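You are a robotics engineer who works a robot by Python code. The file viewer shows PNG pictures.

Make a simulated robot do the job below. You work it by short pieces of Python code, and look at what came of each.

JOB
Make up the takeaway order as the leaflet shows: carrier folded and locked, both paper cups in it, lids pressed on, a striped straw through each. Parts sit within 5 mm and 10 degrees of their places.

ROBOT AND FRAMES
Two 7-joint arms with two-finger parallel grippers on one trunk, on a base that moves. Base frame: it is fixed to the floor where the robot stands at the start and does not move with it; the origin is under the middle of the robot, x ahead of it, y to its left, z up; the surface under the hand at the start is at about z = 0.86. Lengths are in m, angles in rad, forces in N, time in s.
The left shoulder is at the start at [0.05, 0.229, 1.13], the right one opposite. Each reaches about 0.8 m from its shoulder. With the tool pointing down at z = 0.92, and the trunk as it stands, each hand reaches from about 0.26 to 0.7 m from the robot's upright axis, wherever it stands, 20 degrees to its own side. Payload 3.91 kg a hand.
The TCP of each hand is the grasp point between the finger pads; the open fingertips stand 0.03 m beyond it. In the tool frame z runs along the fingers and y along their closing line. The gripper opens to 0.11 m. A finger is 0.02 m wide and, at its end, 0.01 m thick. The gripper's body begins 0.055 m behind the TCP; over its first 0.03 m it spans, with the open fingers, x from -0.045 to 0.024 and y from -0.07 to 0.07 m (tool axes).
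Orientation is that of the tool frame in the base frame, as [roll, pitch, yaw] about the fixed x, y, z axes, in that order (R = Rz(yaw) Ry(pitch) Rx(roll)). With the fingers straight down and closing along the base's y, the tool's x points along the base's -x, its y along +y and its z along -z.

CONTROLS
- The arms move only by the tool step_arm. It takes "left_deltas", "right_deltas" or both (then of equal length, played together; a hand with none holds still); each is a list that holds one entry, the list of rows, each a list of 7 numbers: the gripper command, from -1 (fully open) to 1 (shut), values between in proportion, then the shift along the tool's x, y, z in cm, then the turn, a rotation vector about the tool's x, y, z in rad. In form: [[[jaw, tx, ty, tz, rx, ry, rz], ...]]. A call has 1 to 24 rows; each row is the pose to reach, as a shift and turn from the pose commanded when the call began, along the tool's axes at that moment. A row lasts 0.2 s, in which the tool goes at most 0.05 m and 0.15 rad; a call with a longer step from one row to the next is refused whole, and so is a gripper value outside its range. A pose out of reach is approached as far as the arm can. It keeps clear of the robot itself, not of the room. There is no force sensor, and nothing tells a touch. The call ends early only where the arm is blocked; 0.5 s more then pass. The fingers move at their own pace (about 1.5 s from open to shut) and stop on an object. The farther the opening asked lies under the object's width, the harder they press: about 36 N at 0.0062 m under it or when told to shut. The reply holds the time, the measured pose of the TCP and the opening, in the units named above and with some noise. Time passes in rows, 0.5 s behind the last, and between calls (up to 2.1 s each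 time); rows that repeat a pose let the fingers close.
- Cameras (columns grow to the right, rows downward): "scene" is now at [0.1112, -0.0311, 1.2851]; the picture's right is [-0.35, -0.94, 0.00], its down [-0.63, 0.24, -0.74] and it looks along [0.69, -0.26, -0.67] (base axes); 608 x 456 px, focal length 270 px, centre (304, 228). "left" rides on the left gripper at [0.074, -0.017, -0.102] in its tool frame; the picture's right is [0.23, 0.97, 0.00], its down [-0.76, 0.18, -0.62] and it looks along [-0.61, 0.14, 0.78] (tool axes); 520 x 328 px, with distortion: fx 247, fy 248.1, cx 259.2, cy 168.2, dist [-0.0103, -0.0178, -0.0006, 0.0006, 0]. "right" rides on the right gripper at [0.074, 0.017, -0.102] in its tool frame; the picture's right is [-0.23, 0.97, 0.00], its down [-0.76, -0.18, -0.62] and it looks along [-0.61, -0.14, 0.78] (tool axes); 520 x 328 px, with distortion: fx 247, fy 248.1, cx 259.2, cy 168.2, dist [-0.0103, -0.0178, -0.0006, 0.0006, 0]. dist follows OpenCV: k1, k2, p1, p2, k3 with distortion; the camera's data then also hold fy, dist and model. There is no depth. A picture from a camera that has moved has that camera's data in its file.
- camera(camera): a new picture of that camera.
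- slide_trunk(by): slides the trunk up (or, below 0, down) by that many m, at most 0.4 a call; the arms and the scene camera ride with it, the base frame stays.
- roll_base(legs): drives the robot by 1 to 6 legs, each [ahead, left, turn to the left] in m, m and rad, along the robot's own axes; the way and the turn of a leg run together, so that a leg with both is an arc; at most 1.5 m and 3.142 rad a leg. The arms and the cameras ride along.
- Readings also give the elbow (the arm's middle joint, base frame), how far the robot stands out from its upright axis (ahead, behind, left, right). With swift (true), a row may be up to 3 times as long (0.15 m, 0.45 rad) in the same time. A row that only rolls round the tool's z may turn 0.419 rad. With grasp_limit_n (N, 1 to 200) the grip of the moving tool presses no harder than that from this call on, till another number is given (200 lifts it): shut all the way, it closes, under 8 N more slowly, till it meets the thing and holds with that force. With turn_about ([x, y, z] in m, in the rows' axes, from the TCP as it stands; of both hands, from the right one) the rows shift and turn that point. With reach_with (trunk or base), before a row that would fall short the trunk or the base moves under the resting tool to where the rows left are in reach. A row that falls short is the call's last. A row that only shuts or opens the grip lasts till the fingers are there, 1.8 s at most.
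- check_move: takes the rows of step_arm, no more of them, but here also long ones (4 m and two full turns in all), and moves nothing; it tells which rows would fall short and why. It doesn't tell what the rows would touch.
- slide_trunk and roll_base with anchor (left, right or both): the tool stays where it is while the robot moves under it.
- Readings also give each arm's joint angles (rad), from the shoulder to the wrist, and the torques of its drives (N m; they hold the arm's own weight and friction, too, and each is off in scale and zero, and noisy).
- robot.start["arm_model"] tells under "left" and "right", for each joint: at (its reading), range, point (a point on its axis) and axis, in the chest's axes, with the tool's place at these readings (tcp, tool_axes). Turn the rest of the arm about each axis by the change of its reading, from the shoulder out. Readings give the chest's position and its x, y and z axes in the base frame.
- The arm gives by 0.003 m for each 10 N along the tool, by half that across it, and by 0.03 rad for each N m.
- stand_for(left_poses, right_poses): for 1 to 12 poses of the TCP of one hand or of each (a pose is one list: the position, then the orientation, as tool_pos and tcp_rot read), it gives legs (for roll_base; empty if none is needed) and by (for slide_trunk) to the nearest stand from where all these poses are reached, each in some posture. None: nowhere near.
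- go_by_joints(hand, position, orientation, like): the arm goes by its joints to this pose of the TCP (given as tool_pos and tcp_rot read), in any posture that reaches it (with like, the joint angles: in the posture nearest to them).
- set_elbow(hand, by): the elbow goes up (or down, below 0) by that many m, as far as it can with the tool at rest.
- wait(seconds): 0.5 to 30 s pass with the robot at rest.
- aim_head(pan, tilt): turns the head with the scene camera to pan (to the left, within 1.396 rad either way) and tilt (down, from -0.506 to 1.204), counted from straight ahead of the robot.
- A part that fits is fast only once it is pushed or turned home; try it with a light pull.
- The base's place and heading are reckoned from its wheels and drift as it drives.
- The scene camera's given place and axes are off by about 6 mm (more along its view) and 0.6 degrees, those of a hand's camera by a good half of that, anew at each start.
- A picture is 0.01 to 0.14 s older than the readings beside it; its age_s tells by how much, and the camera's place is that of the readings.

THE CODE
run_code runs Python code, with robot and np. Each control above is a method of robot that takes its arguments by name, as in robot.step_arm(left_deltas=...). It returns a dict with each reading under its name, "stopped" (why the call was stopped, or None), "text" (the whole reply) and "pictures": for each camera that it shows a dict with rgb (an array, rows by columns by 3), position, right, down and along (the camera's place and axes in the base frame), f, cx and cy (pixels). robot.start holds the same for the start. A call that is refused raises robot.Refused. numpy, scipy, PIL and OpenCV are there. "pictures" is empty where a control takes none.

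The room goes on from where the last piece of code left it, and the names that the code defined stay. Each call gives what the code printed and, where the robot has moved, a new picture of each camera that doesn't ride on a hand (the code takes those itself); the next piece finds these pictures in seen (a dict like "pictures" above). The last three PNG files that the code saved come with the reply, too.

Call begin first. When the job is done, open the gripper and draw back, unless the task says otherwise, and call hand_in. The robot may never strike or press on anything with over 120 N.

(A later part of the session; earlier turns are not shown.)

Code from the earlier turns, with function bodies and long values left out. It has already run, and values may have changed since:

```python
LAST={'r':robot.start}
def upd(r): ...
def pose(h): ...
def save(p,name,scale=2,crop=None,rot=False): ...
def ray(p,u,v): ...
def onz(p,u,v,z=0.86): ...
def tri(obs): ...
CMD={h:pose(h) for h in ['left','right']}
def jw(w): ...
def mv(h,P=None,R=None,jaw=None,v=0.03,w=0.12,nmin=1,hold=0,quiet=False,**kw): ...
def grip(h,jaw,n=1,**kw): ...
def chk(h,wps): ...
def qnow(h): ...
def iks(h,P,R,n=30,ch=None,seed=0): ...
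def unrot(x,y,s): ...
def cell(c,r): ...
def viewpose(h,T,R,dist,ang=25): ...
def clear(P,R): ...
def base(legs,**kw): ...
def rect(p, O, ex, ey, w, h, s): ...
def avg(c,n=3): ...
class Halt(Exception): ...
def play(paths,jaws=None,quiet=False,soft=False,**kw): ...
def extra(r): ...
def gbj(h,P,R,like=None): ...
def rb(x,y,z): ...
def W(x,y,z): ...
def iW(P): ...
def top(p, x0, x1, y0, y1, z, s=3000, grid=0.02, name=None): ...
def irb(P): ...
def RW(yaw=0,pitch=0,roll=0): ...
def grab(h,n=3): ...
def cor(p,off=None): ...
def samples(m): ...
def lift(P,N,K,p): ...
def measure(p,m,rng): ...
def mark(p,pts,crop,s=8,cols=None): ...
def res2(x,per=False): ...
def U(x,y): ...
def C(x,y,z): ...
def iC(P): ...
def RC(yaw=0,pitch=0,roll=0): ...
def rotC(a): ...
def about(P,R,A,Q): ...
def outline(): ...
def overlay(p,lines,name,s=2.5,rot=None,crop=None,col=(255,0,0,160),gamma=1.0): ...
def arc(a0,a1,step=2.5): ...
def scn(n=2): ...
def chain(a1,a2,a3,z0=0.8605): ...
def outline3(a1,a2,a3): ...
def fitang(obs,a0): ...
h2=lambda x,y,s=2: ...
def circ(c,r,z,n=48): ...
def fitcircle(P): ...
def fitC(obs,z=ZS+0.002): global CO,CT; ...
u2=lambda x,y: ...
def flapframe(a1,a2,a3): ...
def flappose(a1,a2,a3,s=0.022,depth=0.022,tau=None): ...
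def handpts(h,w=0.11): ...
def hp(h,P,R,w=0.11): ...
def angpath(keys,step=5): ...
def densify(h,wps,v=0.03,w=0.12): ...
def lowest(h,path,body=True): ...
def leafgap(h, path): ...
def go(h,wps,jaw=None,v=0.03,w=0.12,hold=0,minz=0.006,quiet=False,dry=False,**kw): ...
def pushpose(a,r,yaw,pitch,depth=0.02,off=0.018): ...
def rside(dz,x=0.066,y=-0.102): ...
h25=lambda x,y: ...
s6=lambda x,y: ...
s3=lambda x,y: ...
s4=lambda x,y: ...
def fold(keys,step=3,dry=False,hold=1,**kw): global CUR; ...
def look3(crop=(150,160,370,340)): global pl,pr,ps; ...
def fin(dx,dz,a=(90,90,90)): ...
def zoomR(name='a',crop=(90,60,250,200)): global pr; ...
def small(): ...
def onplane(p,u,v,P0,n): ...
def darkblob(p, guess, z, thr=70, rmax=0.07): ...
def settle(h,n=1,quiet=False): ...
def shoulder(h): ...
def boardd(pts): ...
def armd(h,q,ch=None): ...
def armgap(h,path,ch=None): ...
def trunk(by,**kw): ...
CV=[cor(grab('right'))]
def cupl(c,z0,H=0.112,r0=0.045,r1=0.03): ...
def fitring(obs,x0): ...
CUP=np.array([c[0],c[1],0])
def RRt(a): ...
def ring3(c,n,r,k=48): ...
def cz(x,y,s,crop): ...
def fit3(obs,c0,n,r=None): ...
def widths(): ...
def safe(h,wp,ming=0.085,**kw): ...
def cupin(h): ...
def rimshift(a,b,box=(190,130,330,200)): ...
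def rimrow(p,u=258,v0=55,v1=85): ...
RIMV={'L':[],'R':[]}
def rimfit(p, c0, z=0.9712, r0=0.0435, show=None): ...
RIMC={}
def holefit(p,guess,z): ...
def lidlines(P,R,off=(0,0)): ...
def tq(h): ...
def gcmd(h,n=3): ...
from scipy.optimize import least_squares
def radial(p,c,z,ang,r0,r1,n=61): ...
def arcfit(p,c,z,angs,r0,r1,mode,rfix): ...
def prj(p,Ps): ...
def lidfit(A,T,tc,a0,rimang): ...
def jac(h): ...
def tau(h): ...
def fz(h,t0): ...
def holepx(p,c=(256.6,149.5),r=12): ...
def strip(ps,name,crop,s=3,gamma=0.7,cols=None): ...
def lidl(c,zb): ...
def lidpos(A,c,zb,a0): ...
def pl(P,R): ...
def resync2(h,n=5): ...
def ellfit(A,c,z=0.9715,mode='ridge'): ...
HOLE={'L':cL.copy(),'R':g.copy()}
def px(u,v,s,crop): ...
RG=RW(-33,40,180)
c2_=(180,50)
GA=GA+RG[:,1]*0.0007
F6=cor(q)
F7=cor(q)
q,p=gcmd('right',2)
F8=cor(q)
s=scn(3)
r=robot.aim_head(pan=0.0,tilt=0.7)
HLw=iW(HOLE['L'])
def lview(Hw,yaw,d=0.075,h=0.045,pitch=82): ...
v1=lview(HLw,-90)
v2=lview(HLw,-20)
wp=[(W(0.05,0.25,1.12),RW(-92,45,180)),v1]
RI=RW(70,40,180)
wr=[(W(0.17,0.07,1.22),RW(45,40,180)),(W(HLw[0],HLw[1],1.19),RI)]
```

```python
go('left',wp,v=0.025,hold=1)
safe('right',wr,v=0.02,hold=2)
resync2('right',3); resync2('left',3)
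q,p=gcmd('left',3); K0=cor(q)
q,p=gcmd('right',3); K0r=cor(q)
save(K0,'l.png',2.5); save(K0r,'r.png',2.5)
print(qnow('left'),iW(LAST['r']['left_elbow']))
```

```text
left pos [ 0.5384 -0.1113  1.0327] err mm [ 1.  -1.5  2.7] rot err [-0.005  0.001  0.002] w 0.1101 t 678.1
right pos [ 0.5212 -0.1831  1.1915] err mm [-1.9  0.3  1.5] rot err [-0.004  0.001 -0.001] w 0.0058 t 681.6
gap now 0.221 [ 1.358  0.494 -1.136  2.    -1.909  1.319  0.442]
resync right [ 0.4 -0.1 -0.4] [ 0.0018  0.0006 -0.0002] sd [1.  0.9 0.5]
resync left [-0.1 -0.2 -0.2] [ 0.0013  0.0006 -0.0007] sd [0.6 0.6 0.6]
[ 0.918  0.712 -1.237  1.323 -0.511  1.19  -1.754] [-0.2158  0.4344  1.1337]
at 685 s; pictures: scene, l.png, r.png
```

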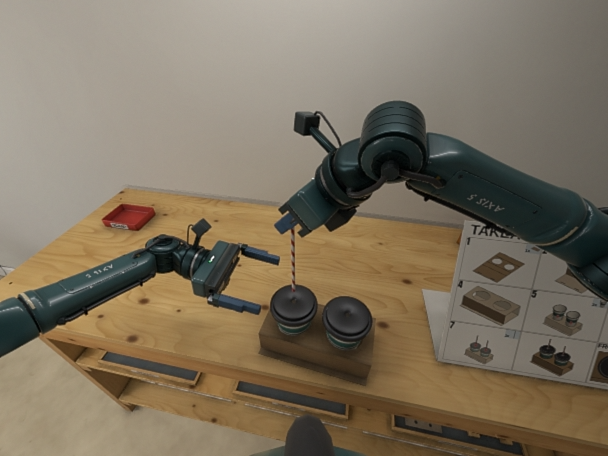

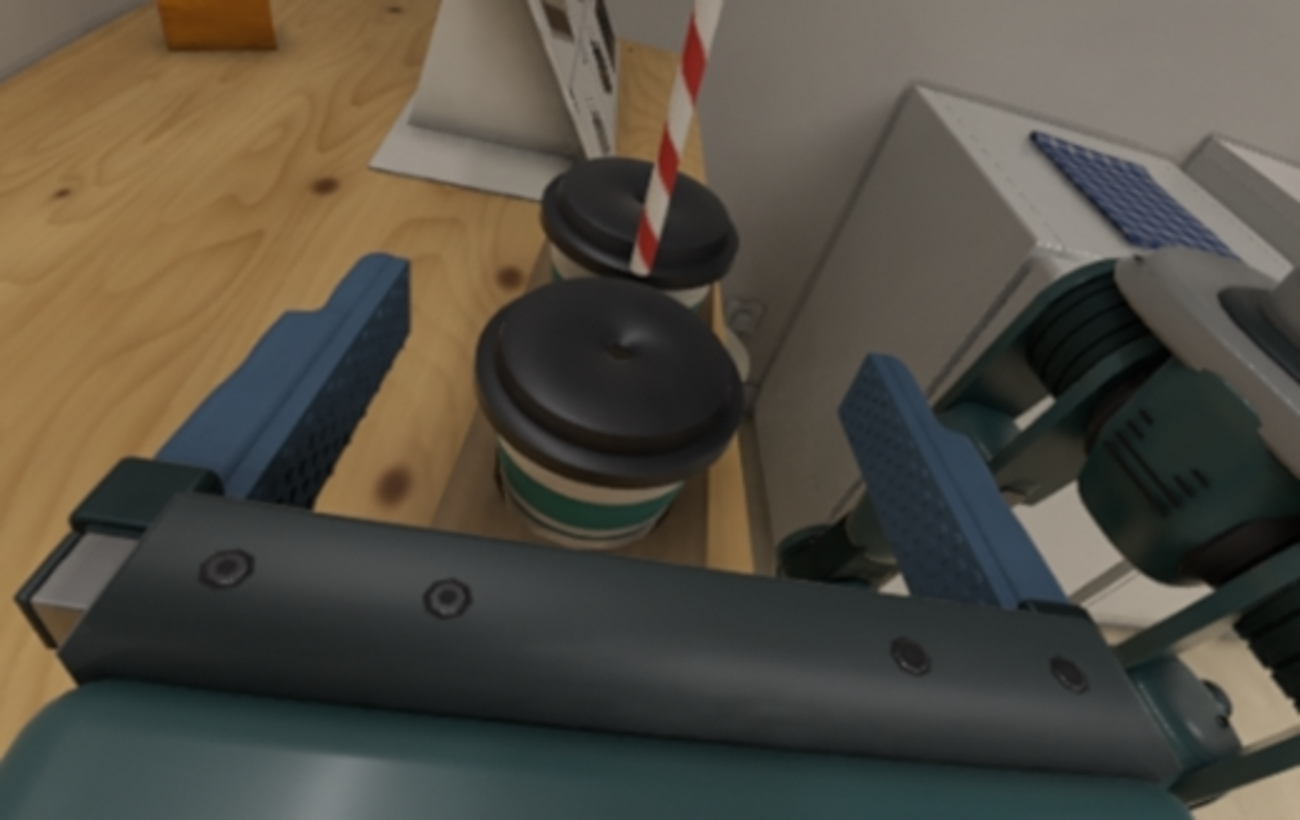

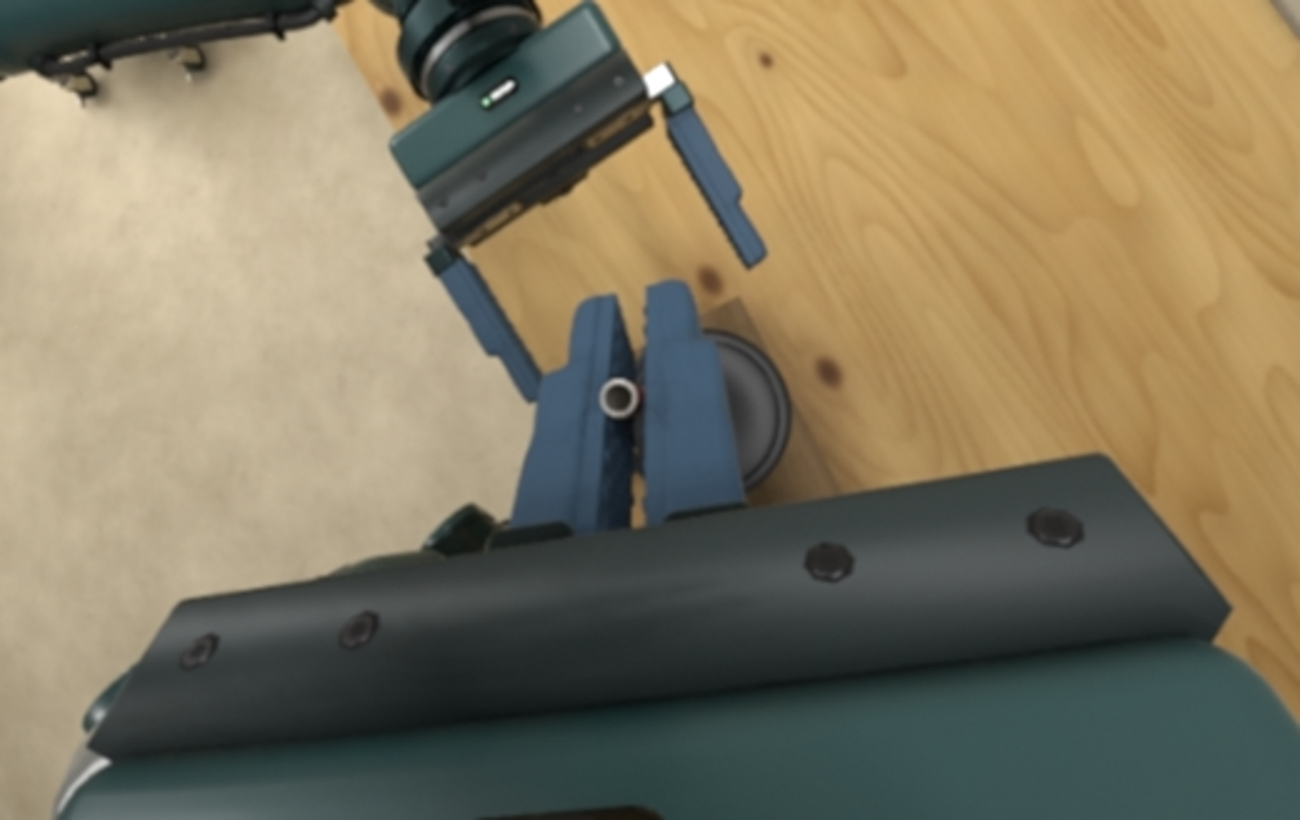

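```python
go('left',[lview(HLw,-55),v2],v=0.025,hold=3)
q,p=gcmd('left',3); K1=cor(q)
cK=(200,0,320,200)
strip([K0,K1],'st.png',cK,6,gamma=0.6)
print(qnow('left'),iW(LAST['r']['left_elbow']))
```

```text
left pos [ 0.4585 -0.1445  1.0287] err mm [-0.3  0.3 -1.3] rot err [ 0.009 -0.003  0.004] w 0.1101 t 688.1
[ 0.113  0.742 -0.965  2.286 -0.658 -0.621 -1.986] [-0.3748  0.4027  1.0385]
at 688 s; pictures: scene, st.png
```

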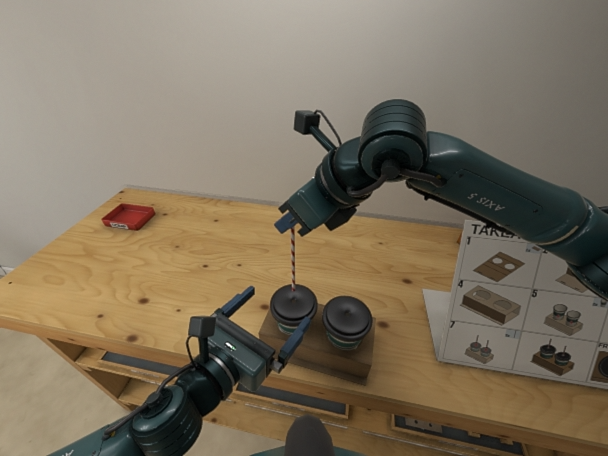

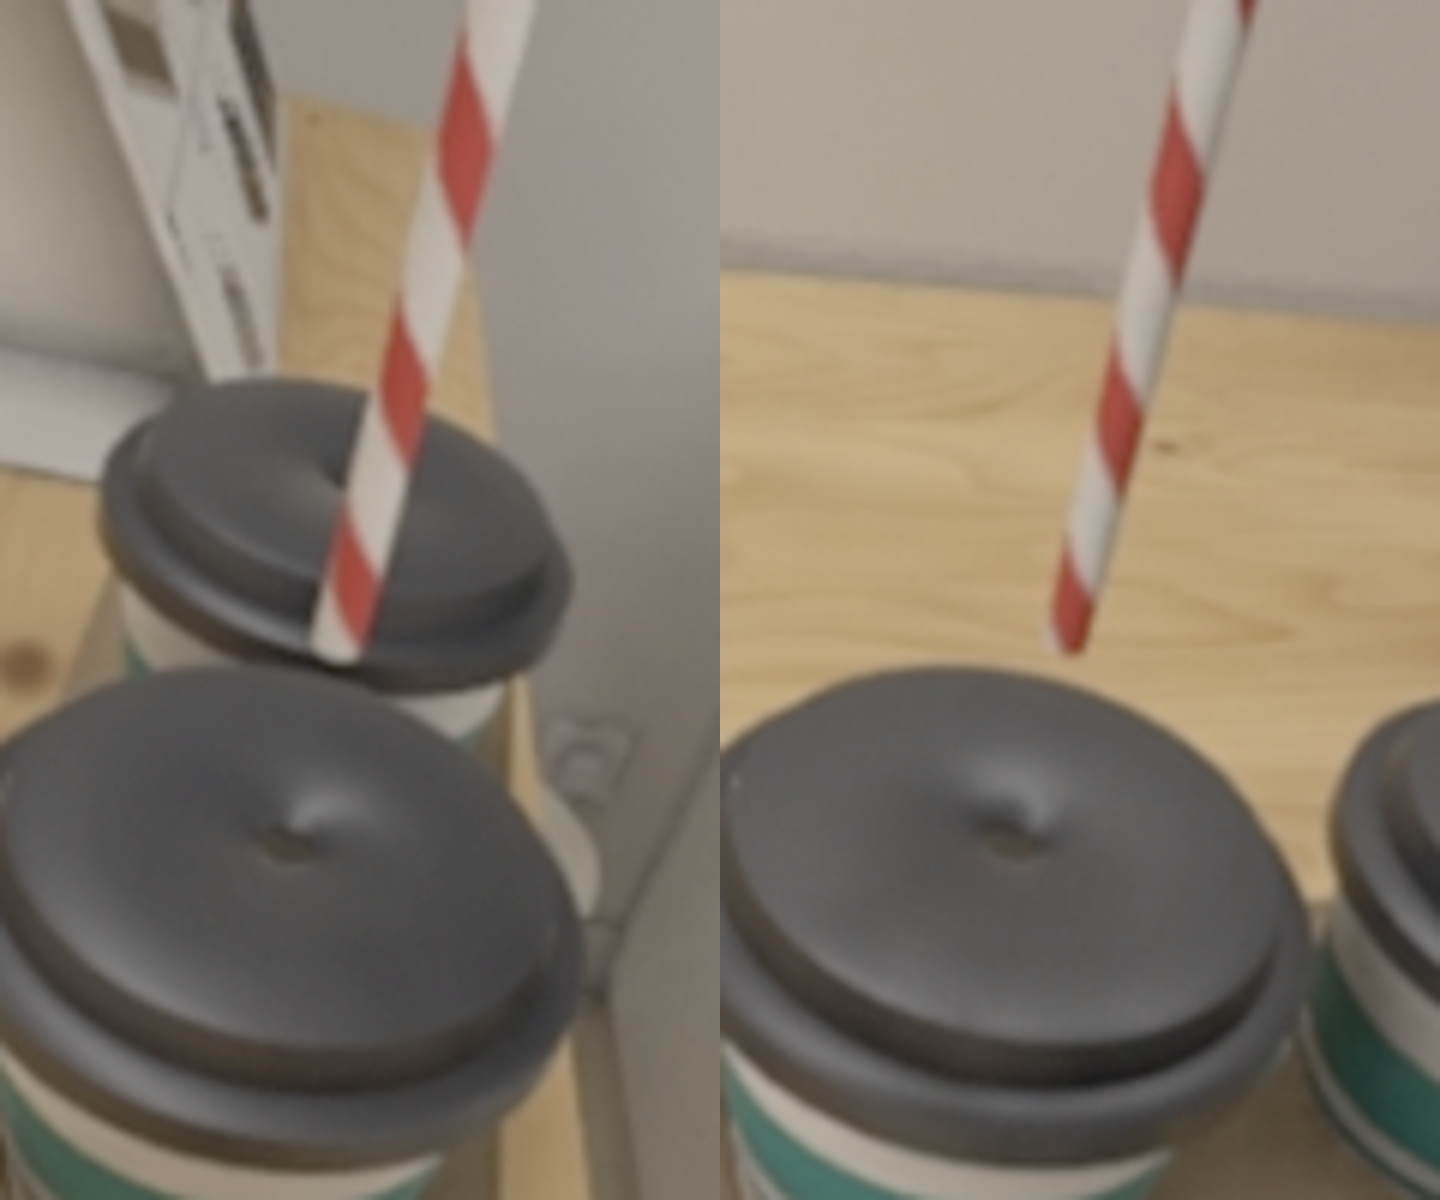

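```python
from scipy import ndimage as ndi
def reds(p,box,amin=15):
    a=p['rgb'].astype(float)
    m=(a[...,0]-a[...,1])/(a[...,0]+10)
    w=np.clip((m-0.33)/0.2,0,1)*(a[...,0]>50)*(a[...,2]>0.7*a[...,1])
    mk=np.zeros_like(w); mk[box[1]:box[3],box[0]:box[2]]=1; w*=mk
    lab,n=ndi.label(w>0.1); out=[]
    for i in range(1,n+1):
        ww=w*(lab==i)
        if ww.sum()>amin:
            v,u=ndi.center_of_mass(ww); out.append((u,v,ww.sum()))
    return np.array(out)
def plane_of(p,uv):
    ds=np.array([ray(p,u,v) for u,v in uv])
    if ds.ndim==3: ds=ds[:,1]
    ds=ds/np.linalg.norm(ds,axis=1)[:,None]
    n=np.linalg.svd(ds)[2][-1]
    return n,n@p['position'],np.round(ds@n*250,2)
print(ray(K0,10,10))
print(reds(K0,(230,0,320,120)),reds(K1,(230,0,320,120)))
uv0=[px(*a,6,cK) for a in [(337,647),(467,155),(404,390),(501,5)]]
uv1=[px(*a,6,cK) for a in [(347,642),(456,190),(399,420),(503,5)]]
n0,d0,r0=plane_of(K0,uv0); n1,d1,r1=plane_of(K1,uv1); print(r0,r1)
dirv=np.cross(n0,n1); dirv/=dirv[2]
Hh,rr=tri([(K0,*px(291,840,6,cK)),(K1,*px(291,836,6,cK))]); print('hole',iW(Hh),rr)
Tp,rr=tri([(K0,*uv0[0]),(K1,*uv1[0])]); print('tip',iW(Tp),rr)
def at(z): return np.linalg.solve(np.array([n0,n1,[0,0,1]]),np.array([d0,d1,z]))
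print('dir',dirv,'meet',(at(Hh[2])-Hh)*1000,'tip-hole',(Tp-Hh)*1000,'line at TCP - TCP',(at(1.19)-CMD['right'][0])*1000)
```

```text
(array([ 0.5724, -0.0279,  1.1202]), array([ 0.4776, -0.8226, -0.3086]))
[[276.8021  24.1528 167.9332]
 [267.0293  65.9821  99.9963]
 [258.5045  96.7938 102.872 ]] [[275.4558  31.5371 141.335 ]
 [265.8729  69.9049  62.1508]
 [257.9236 101.0054  39.0242]]
[ 0.1  -0.37 -0.04  0.31] [ 0.14 -0.08 -0.19  0.13]
hole [0.0652 0.0859 0.986 ] [array([-0. , -0.2]), array([-0.1,  0.2])]
tip [0.0657 0.085  1.0178] [array([-0. , -0.6]), array([-0.3,  0.5])]
dir [0.0061 0.014  1.    ] meet [-0.0952 -1.3836  0.    ] tip-hole [ 0.3013 -1.0329 31.7965] line at TCP - TCP [1.0149 1.8422 0.3667]
at 688 s; pictures: none, as the robot has not moved
```

```python
PA=CMD['right'][0].copy(); RA=CMD['right'][1].copy()
PA=PA+np.array([-0.0002,0.0011,0]); PA[2]=1.162
mv('right',PA,RA,v=0.005,hold=3)
q,p=gcmd('left',3); K2=cor(q)
go('left',[lview(HLw,-55),v1],v=0.025,hold=3)
q,p=gcmd('left',3); K3=cor(q)
cK2=(220,95,280,160)
strip([K3,K2],'st.png',cK2,12,gamma=0.55)
```

```text
right pos [ 0.5234 -0.1828  1.162 ] err mm [ 0.1 -0.4  0. ] rot err [ 0.004 -0.001 -0.004] w 0.0058 t 690.0
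left pos [ 0.5367 -0.1096  1.0304] err mm [-0.7  0.2  0.4] rot err [ 0.008 -0.005  0.007] w 0.1101 t 693.1
at 693 s; pictures: scene, st.png
```

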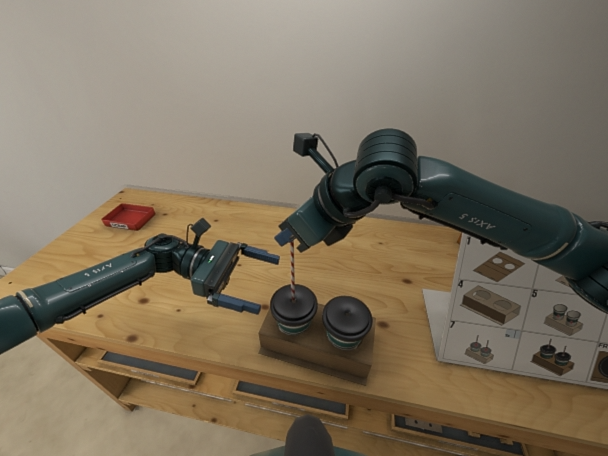

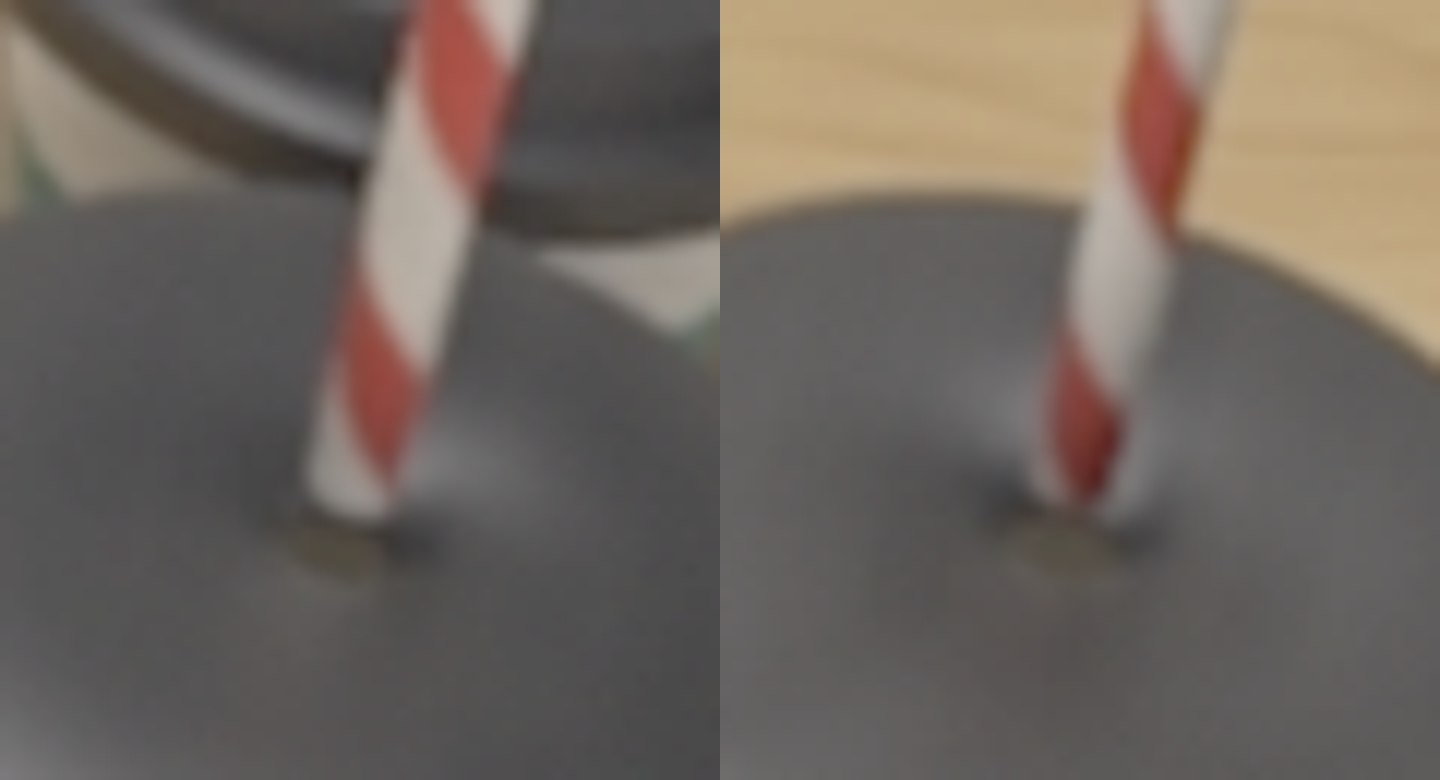

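```python
mv('right',np.r_[PA[:2],1.160],RA,v=0.002,hold=1,quiet=True)
t0=tau('right'); ims=[]; imr=[]
for z in [1.157,1.154,1.150,1.142]:
    mv('right',np.r_[PA[:2],z],RA,v=0.002,hold=1,quiet=True)
    F,d=fz('right',t0); print(z,'actual %.4f'%pose('right')[0][2],F)
    ims.append(grab('left',2)); imr.append(grab('right',1))
    if F[2]<-4: break
strip(ims,'st.png',(220,75,280,160),6.5,gamma=0.55)
strip(imr,'r.png',(220,130,280,190),6,gamma=0.8)
```

```text
1.157 actual 1.1572 [ 0.1  0.4 -0.1]
1.154 actual 1.1539 [-0.   0.2 -0.1]
1.15 actual 1.1514 [-0.3 -0.2 -0.4]
1.142 actual 1.1424 [-0.   0.   0.1]
at 697 s; pictures: scene, st.png, r.png
```

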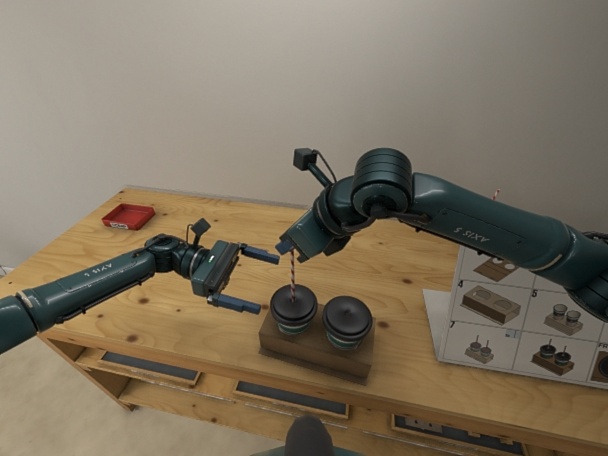

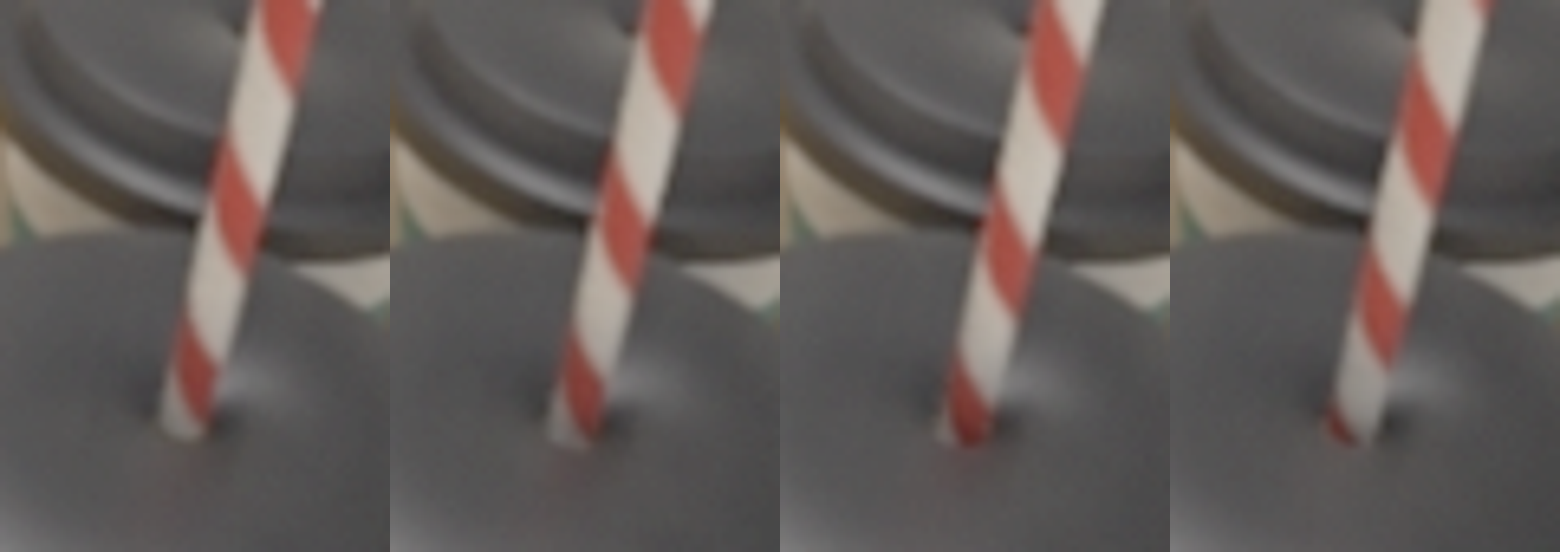

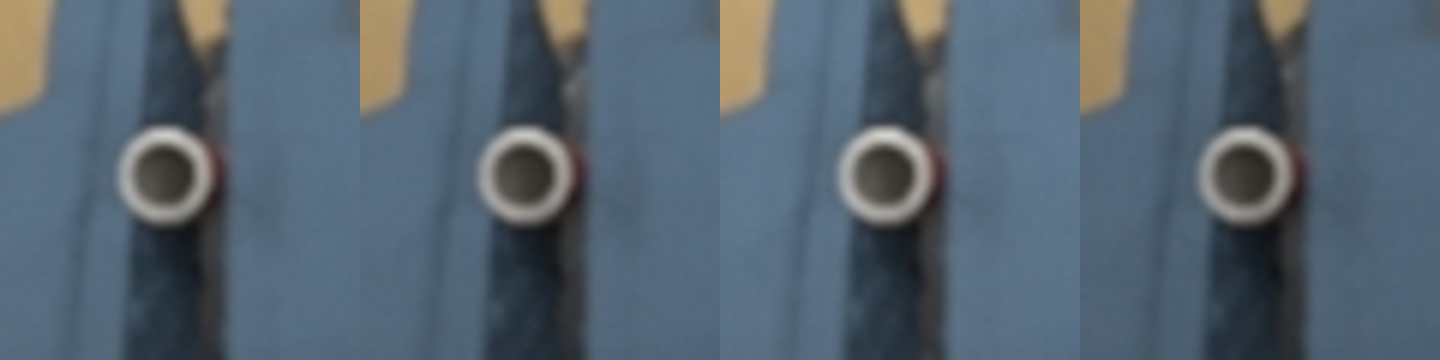

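```python
ims=[]; imr=[]
def zt(z):
    f=(1.158-z)
    return np.array([PA[0]-0.002*f,PA[1]-0.007*f,z])
for z in [1.115,1.085,1.055]:
    safe('right',[(zt(z),RA)],v=0.005,hold=1,quiet=True)
    F,d=fz('right',t0); print(z,'actual',pose('right')[0],F)
    ims.append(grab('left',2)); imr.append(grab('right',1))
t0=tau('right')
def redv(p): 
    r=reds(p,(235,0,300,135),amin=30); return np.round(r[:,1],1)
for z in [1.050,1.046,1.043,1.040,1.037,1.034]:
    mv('right',zt(z),RA,v=0.002,hold=1,quiet=True)
    F,d=fz('right',t0); ims.append(grab('left',2)); imr.append(grab('right',1))
    print(z,'actual %.4f'%pose('right')[0][2],F,redv(ims[-1]))
    if F[2]<-1.3: break
strip([ims[0],ims[1],ims[2],ims[-2],ims[-1]],'st.png',(200,0,310,200),3,gamma=0.6)
strip([imr[0],imr[2],imr[-2],imr[-1]],'r.png',(220,130,280,190),6,gamma=0.8)
```

```text
1.115 actual [ 0.5249 -0.1809  1.1153] [-1.4 -0.9  0.3]
1.085 actual [ 0.5234 -0.1822  1.0857] [-1.6 -0.2  0.1]
1.055 actual [ 0.5227 -0.1828  1.0547] [-3.2 -1.9  1.3]
1.05 actual 1.0507 [-0.4 -0.5  0.1] [ 47.  116.2]
1.046 actual 1.0480 [ 0.4  2.2 -0.7] [ 53.1 120. ]
1.043 actual 1.0478 [-0.7  0.2 -5.4] [ 54.  120.4]
at 704 s; pictures: scene, st.png, r.png
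```

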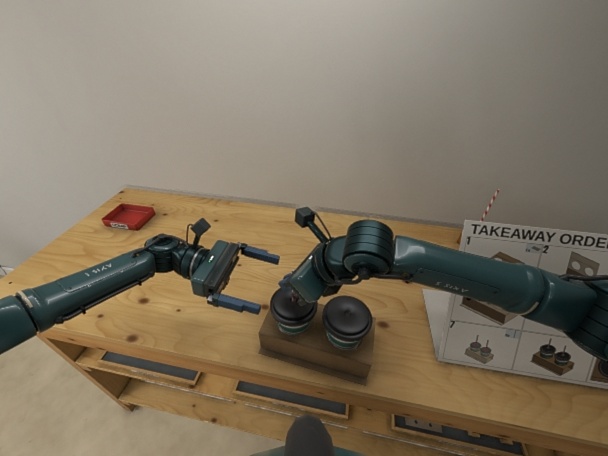

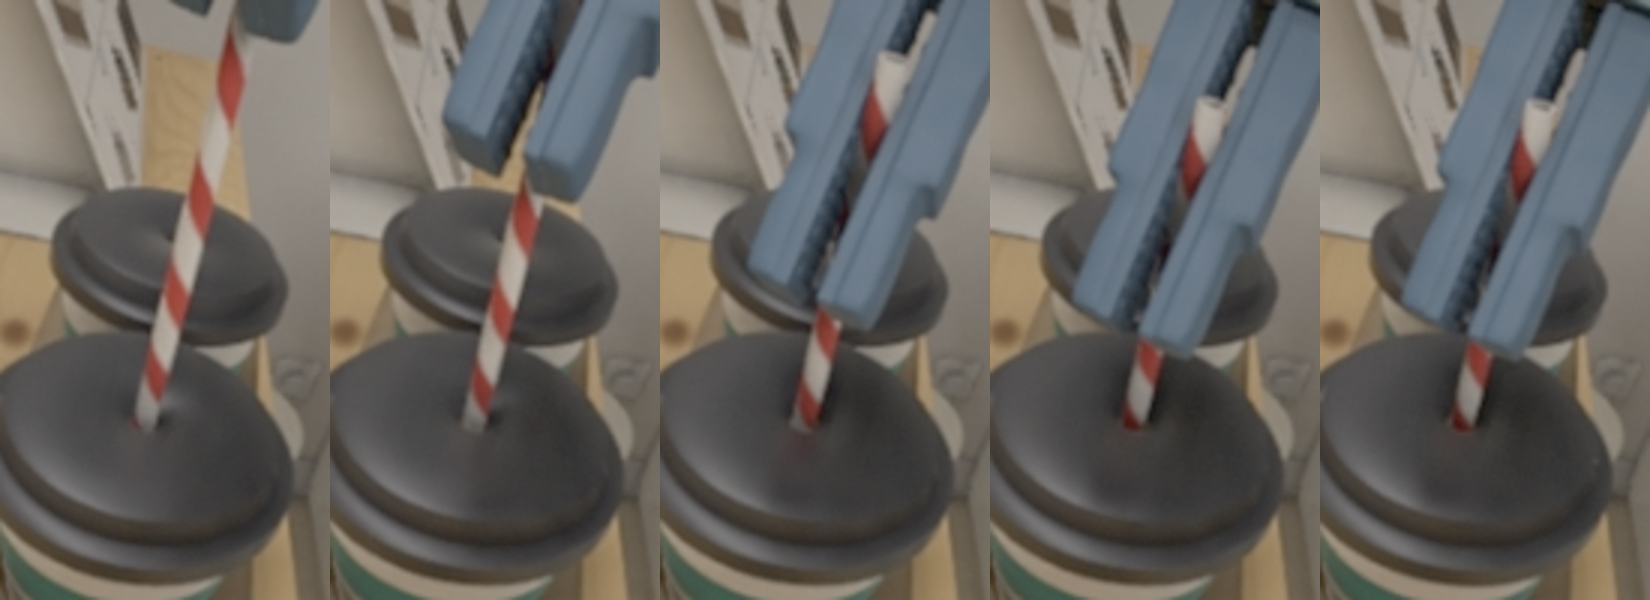

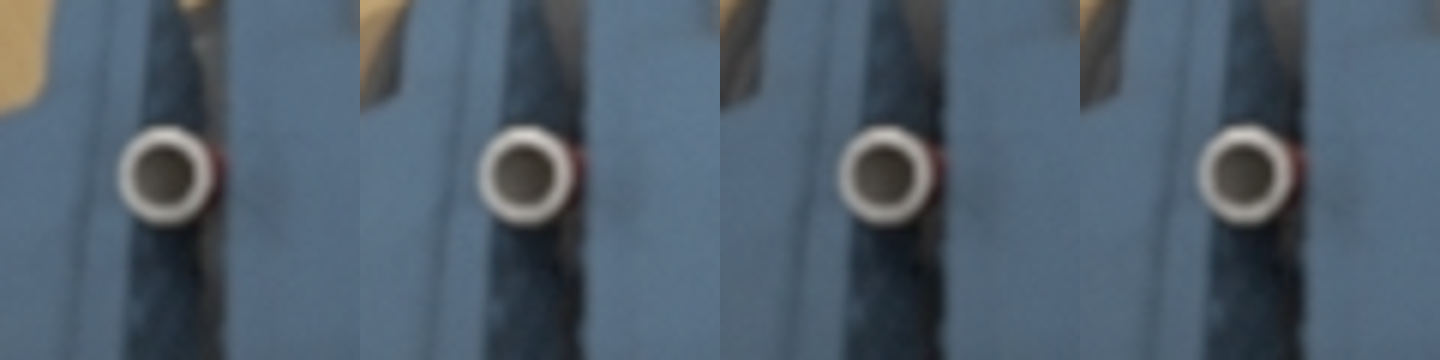

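```python
mv('right',zt(1.047),RA,v=0.002,hold=1)
print(type(RIMV), len(RIMV), [type(x) for x in (RIMV.values() if isinstance(RIMV,dict) else RIMV)])
print(type(CV),len(CV), CUP if not isinstance(CUP,(list,dict)) else type(CUP))
pics=[(k,v) for k,v in globals().items() if isinstance(v,dict) and 'rgb' in v]
print([k for k,v in pics])
vs=list(RIMV.values()) if isinstance(RIMV,dict) else list(RIMV)
vs=[v if isinstance(v,dict) else [x for x in v if isinstance(x,dict)][0] for v in vs]
for v in vs: print(iW(v['position']))
strip(vs,'st.png',(110,0,410,220),2.5,cols=2,gamma=0.8)
```

```text
right pos [ 0.5241 -0.183   1.0483] err mm [1.  0.1 1.3] rot err [ 0.004 -0.    -0.003] w 0.0058 t 705.2
<class 'dict'> 2 [<class 'list'>, <class 'list'>]
<class 'list'> 3 [ 0.7739 -0.5627  0.    ]
['p', 'p0', 'p1', 'p2', 'pa', 'q', 'p3', 's', 'pA', 'pB', 'pr', 'LIDH', 'pl0', 'G0', 'ref', 'G1', 'pL', 'A1', 'A2', 'B0', 'S0', 'B1', 'S1', 'C0', 'S2', 'C1', 'B2', 'S3', 'B3', 'S4', 'D0', 'D1', 'D2', 'D3', 'D4', 'E0', 'E1', 'E2', 'F0', 'F1', 'F2', 'F3', 'F4', 'F5', 'F6', 'F7', 'F8', 'K0', 'K0r', 'K1', 'K2', 'K3']
[0.0788 0.0134 1.135 ]
[0.0945 0.0519 1.1358]
at 705 s; pictures: scene, st.png
```

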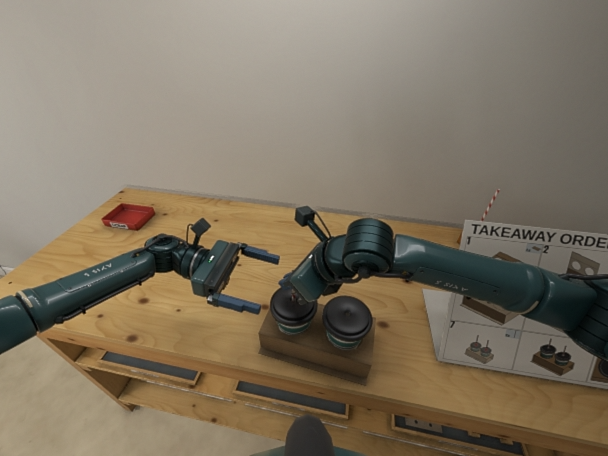

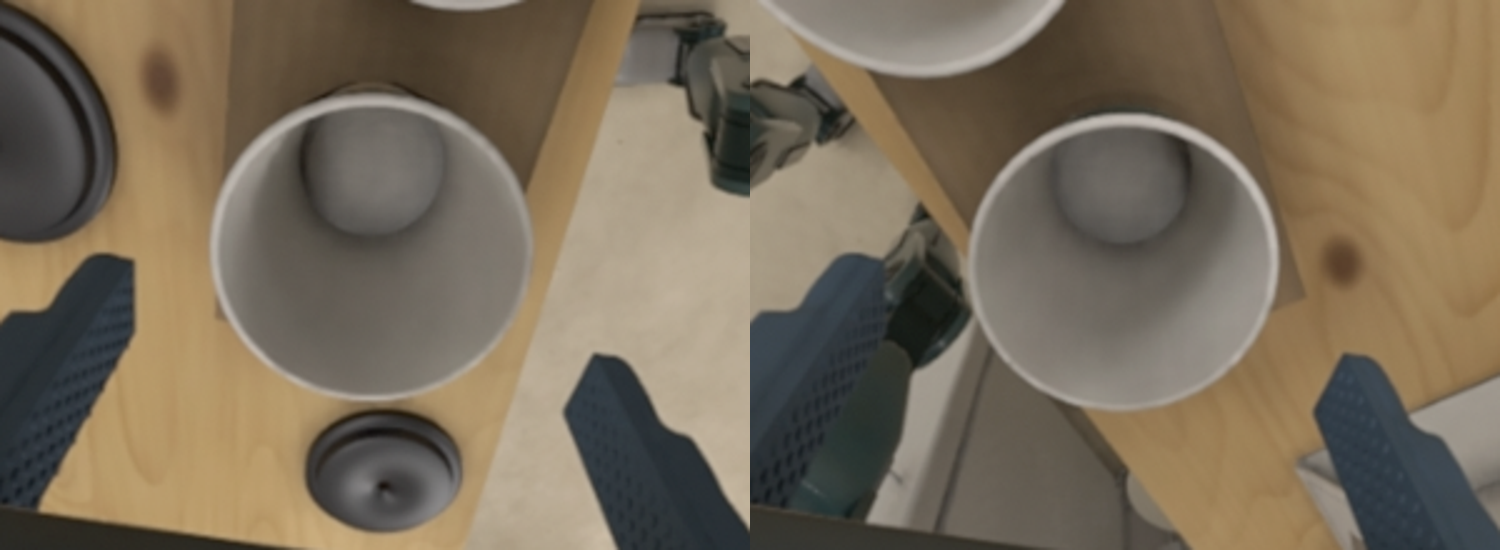

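```python
allv=[]
for k,l in RIMV.items():
    for x in l:
        v=x if isinstance(x,dict) else [y for y in x if isinstance(y,dict)][0]
        allv.append((k,v))
print(len(allv),[(k,np.round(iW(v['position']),3)) for k,v in allv])
cr=(110,0)
for v,c0,pts in [(vs[0],RIMC['L'],[(301,160),(444,163),(374,236),(322,215),(425,213),(306,130),(438,132)]),(vs[1],RIMC['R'],[(305,175),(440,175),(373,243),(325,222),(420,223),(310,150),(436,150)])]:
    c,_=ellfit(v,c0,z=0.9725)
    for z in [0.860,0.868,0.876,0.884]:
        Ps=np.array([onz(v,*px(*a,2.5,cr),z) for a in pts])
        f=least_squares(lambda x:np.hypot(*(Ps[:,:2]-x[:2]).T)-x[2],[c[0],c[1],0.03])
        d=c[:2]-v['position'][:2]; d/=np.linalg.norm(d)
        print(z,'r %.1f'%(f.x[2]*1000),'centre off along view %.1f'%((f.x[:2]-c[:2])@d*1000))
```

```text
5 [('L', array([0.079, 0.013, 1.135])), ('L', array([0.079, 0.013, 1.111])), ('R', array([0.094, 0.052, 1.136])), ('R', array([ 0.072, -0.099,  1.134])), ('R', array([ 0.075, -0.1  ,  1.112]))]
centre [ 0.5254 -0.1808] r 43.99 oval amp 0.06 long axis deg -23 res 0.07
0.86 r 30.8 centre off along view 3.6
0.868 r 29.9 centre off along view 1.2
0.876 r 29.0 centre off along view -1.1
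0.884 r 28.1 centre off along view -3.4
centre [ 0.4965 -0.285 ] r 43.37 oval amp 0.42 long axis deg 35 res 0.07
0.86 r 29.2 centre off along view 4.7
0.868 r 28.4 centre off along view 2.2
0.876 r 27.5 centre off along view -0.2
0.884 r 26.7 centre off along view -2.7
at 705 s; pictures: none, as the robot has not moved
```

```python
grip('right',jw(0.011),2)
grip('right',jw(0.024),2)
ims=[grab('left',2)]
P_=CMD['right'][0].copy()
safe('right',[(P_-RA[:,2]*0.06,RA)],v=0.008,hold=1)
ims.append(grab('left',2))
safe('right',[(P_-RA[:,2]*0.09+[0,0,0.09],RA)],v=0.02,hold=1)
robot.wait(seconds=1.0)
q,p=gcmd('left',3); K4=cor(q); ims.append(K4)
strip(ims,'st.png',(180,0,330,220),3.5,gamma=0.7)
```

```text
right pos [ 0.5242 -0.1829  1.0484] err mm [1.1 0.2 1.4] rot err [ 0.004 -0.    -0.003] w 0.0105 t 706.0
right pos [ 0.5242 -0.1829  1.0485] err mm [1.1 0.2 1.5] rot err [ 0.004 -0.    -0.003] w 0.0236 t 706.8
right pos [ 0.5052 -0.2156  1.0938] err mm [1.9 0.7 0.9] rot err [ 0.004 -0.    -0.003] w 0.0236 t 709.0
gap now 0.225 [ 1.147  0.656 -1.237  2.129 -2.096  1.147  0.422]
right pos [ 0.4931 -0.233   1.2065] err mm [-0.2 -0.2  0.6] rot err [ 0.004 -0.    -0.003] w 0.0236 t 711.1
gap now 0.24 [ 1.358  0.663 -1.065  2.164 -1.81   1.339  0.45 ]
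at 712 s; pictures: scene, st.png
```

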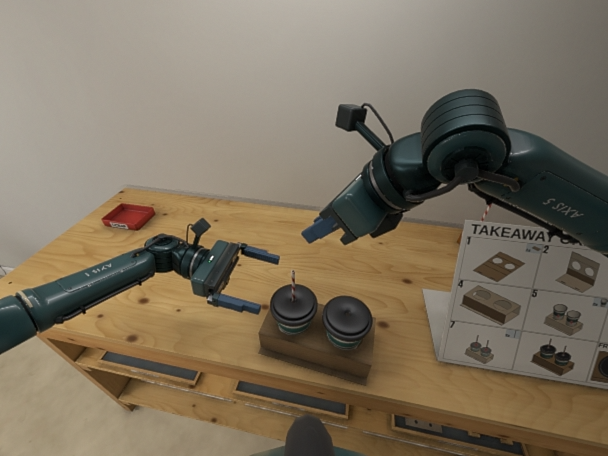

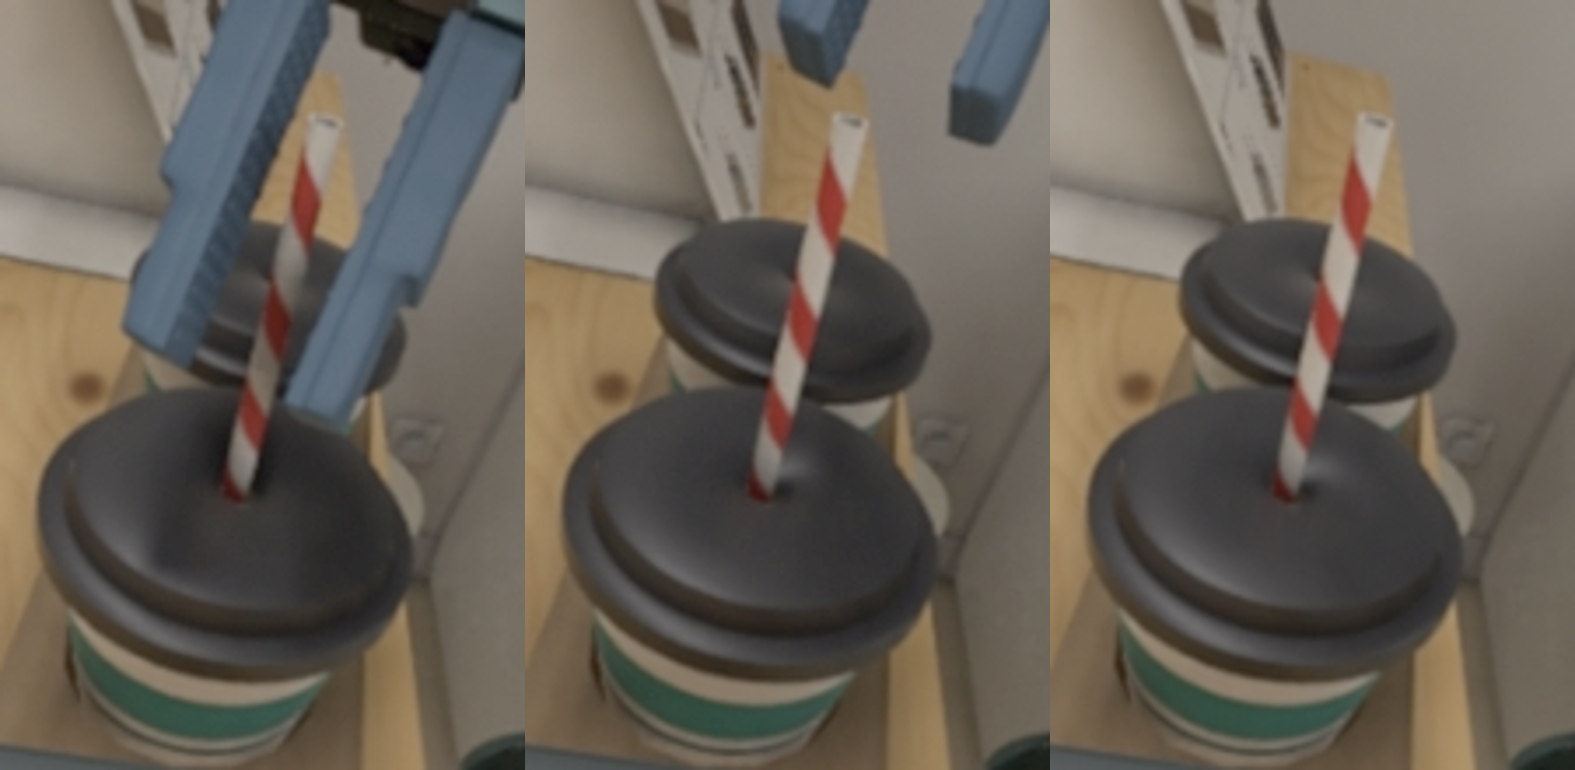

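```python
lpark=(W(0.03,0.27,1.15),RW(-90,60,180))
go('left',[(W(HLw[0],0.22,1.05),v1[1]),lpark],v=0.025)
wp=[(W(0.17,0.03,1.25),RW(45,40,180)),(W(0.30,0.0,1.24),RW(20,40,180))]
safe('right',wp,v=0.025,hold=1)
base([[0,0,0.64]],anchor='right')
print(LAST['r']['robot x, y, heading'],LAST['r']['stopped'],shoulder('right'),shoulder('left'),LAST['r']['trunk travel left (down, up)'])
print(iW(CMD['left'][0]),iW(CMD['right'][0]),iW(LAST['r']['right_elbow']),qnow('right'))
r=robot.aim_head(pan=-1.15,tilt=0.5); upd(r)
RG2=RW(-28,42,180)
GB=W(0.4745,-0.3795,1.040)
wp=[(W(0.39,-0.15,1.26),RW(-5,40,180)),(W(0.42,-0.35,1.20),RG2),(GB-RG2[:,2]*0.055+[0,0,0.02],RG2),(GB-RG2[:,2]*0.055,RG2)]
print(chk('right',wp+[(GB,RG2),(GB+[0,0,0.08],RG2)]))
```

```text
left pos [0.5215 0.004  1.151 ] err mm [-2.5 -0.3  1. ] rot err [ 0.011 -0.005  0.007] w 0.1101 t 714.1
right pos [ 0.7378 -0.3128  1.2425] err mm [ 0.3 -0.6  2.5] rot err [ 0.002 -0.003 -0.   ] w 0.0236 t 717.1
gap now 0.239 [ 1.555  0.422 -1.187  1.323 -2.145  1.401  0.707]
None [0.0767, -0.2114, 0.67] [0.078, -0.215, 1.2802] [0.534, 0.295, 0.555, 0.598]
[0.0767, -0.2114, 0.67] None [-0.1595 -0.1414  1.2802] [-0.5073  0.1566  1.2802] [-0.5, 0.003]
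[-0.2271  0.4453  1.15  ] [ 0.2995 -0.0022  1.2413] [ 0.101  -0.3119  1.2827] [ 1.37   1.51  -1.005  1.957 -2.005  1.484  0.906]
every row is in reach
at 724 s; pictures: scene
```

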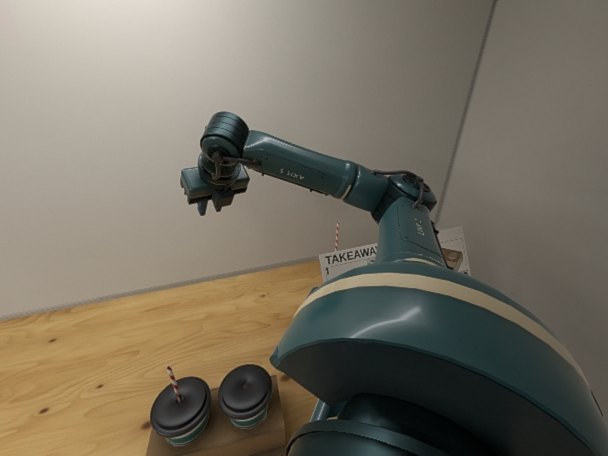

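```python
safe('right',wp[:2],v=0.025,hold=2)
resync2('right',3)
q,p=gcmd('right',3); H0=cor(q)
safe('right',wp[2:],v=0.015,hold=3)
resync2('right',3)
q,p=gcmd('right',3); H1=cor(q)
ln=[np.array([W(0.4745,-0.3795,z) for z in np.linspace(0.909,1.065,8)])]
overlay(H0,ln,'r0',6,crop=(210,80,330,200),col=(0,0,255,120))
overlay(H1,ln,'r',5,crop=(180,50,340,210),col=(0,0,255,120))
```

```text
right pos [ 0.7898 -0.6781  1.1996] err mm [ 1.3  0.6 -0.4] rot err [ 0.003 -0.002  0.001] w 0.0236 t 728.2
gap now 0.214 [ 1.225  1.868 -1.157  1.379 -2.072  1.216  0.965]
resync right [-0.3  0.2  0.1] [0.0002 0.0008 0.0017] sd [0.2 0.5 0.7]
right pos [ 0.8077 -0.6951  1.0805] err mm [-0.1 -0.2 -0.4] rot err [ 0.002 -0.    -0.007] w 0.0236 t 732.6
gap now 0.13 [ 1.196  1.773 -1.517  1.237 -2.073  0.866  1.138]
resync right [ 0.2 -0.4 -0. ] [ 0.0015 -0.0008 -0.0001] sd [1.4 1.  1. ]
at 734 s; pictures: scene, r0.png, r.png
```

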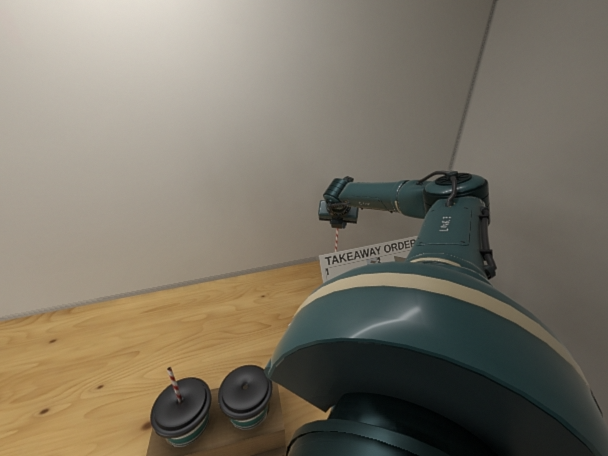

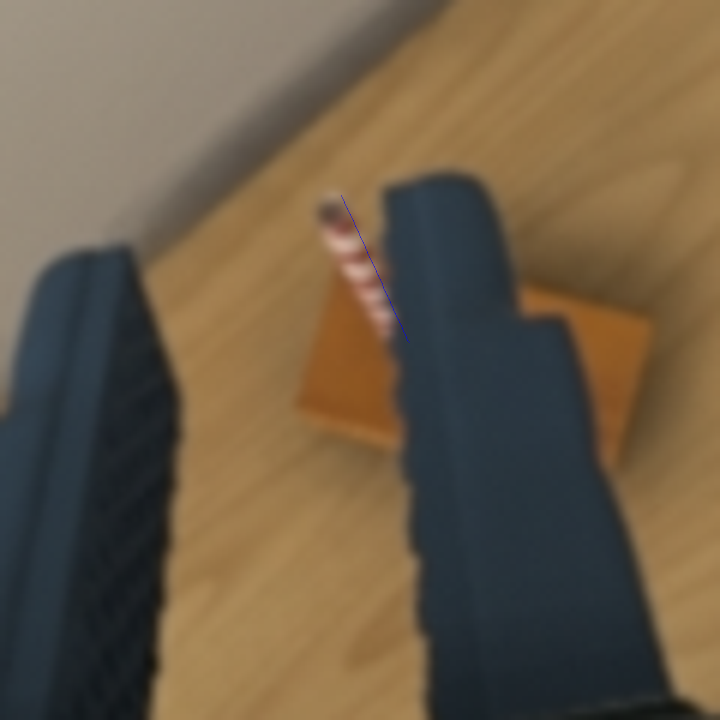

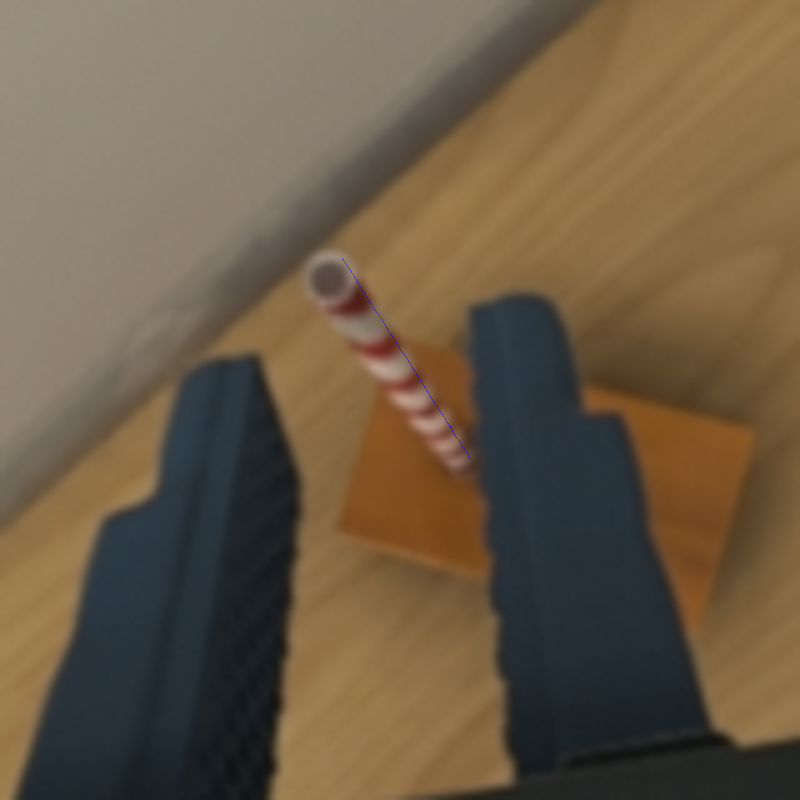

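```python
Bt=onz(H1,*px(329,278,5,c2_),1.064); print(iW(Bt))
GB=np.r_[Bt[:2],1.040]+RG2[:,1]*0.0002
safe('right',[(GB-RG2[:,2]*0.045,RG2),(GB,RG2)],v=0.006,hold=3)
q,p=gcmd('right',3); H2=cor(q)
save(H2,'r.png',5,crop=c2_+(340,210))
P_,R_=CMD['right']
for t in [(0,0,0),tuple(R_.T@np.array([0,0,0.025]))]:
    print((prj(H2,[P_+R_@np.array(t)])[0]+0.5-np.array(c2_))*5)
```

```text
[ 0.4742 -0.3769  1.064 ]
right pos [ 0.8355 -0.7147  1.04  ] err mm [-0.9  0.9  0. ] rot err [-0.006  0.003  0.002] w 0.0236 t 736.9
gap now 0.106 [ 1.138  1.62  -1.593  0.958 -1.946  0.707  1.037]
[374.4078 559.0564]
[321.9303 537.6715]
at 737 s; pictures: scene, r.png
```

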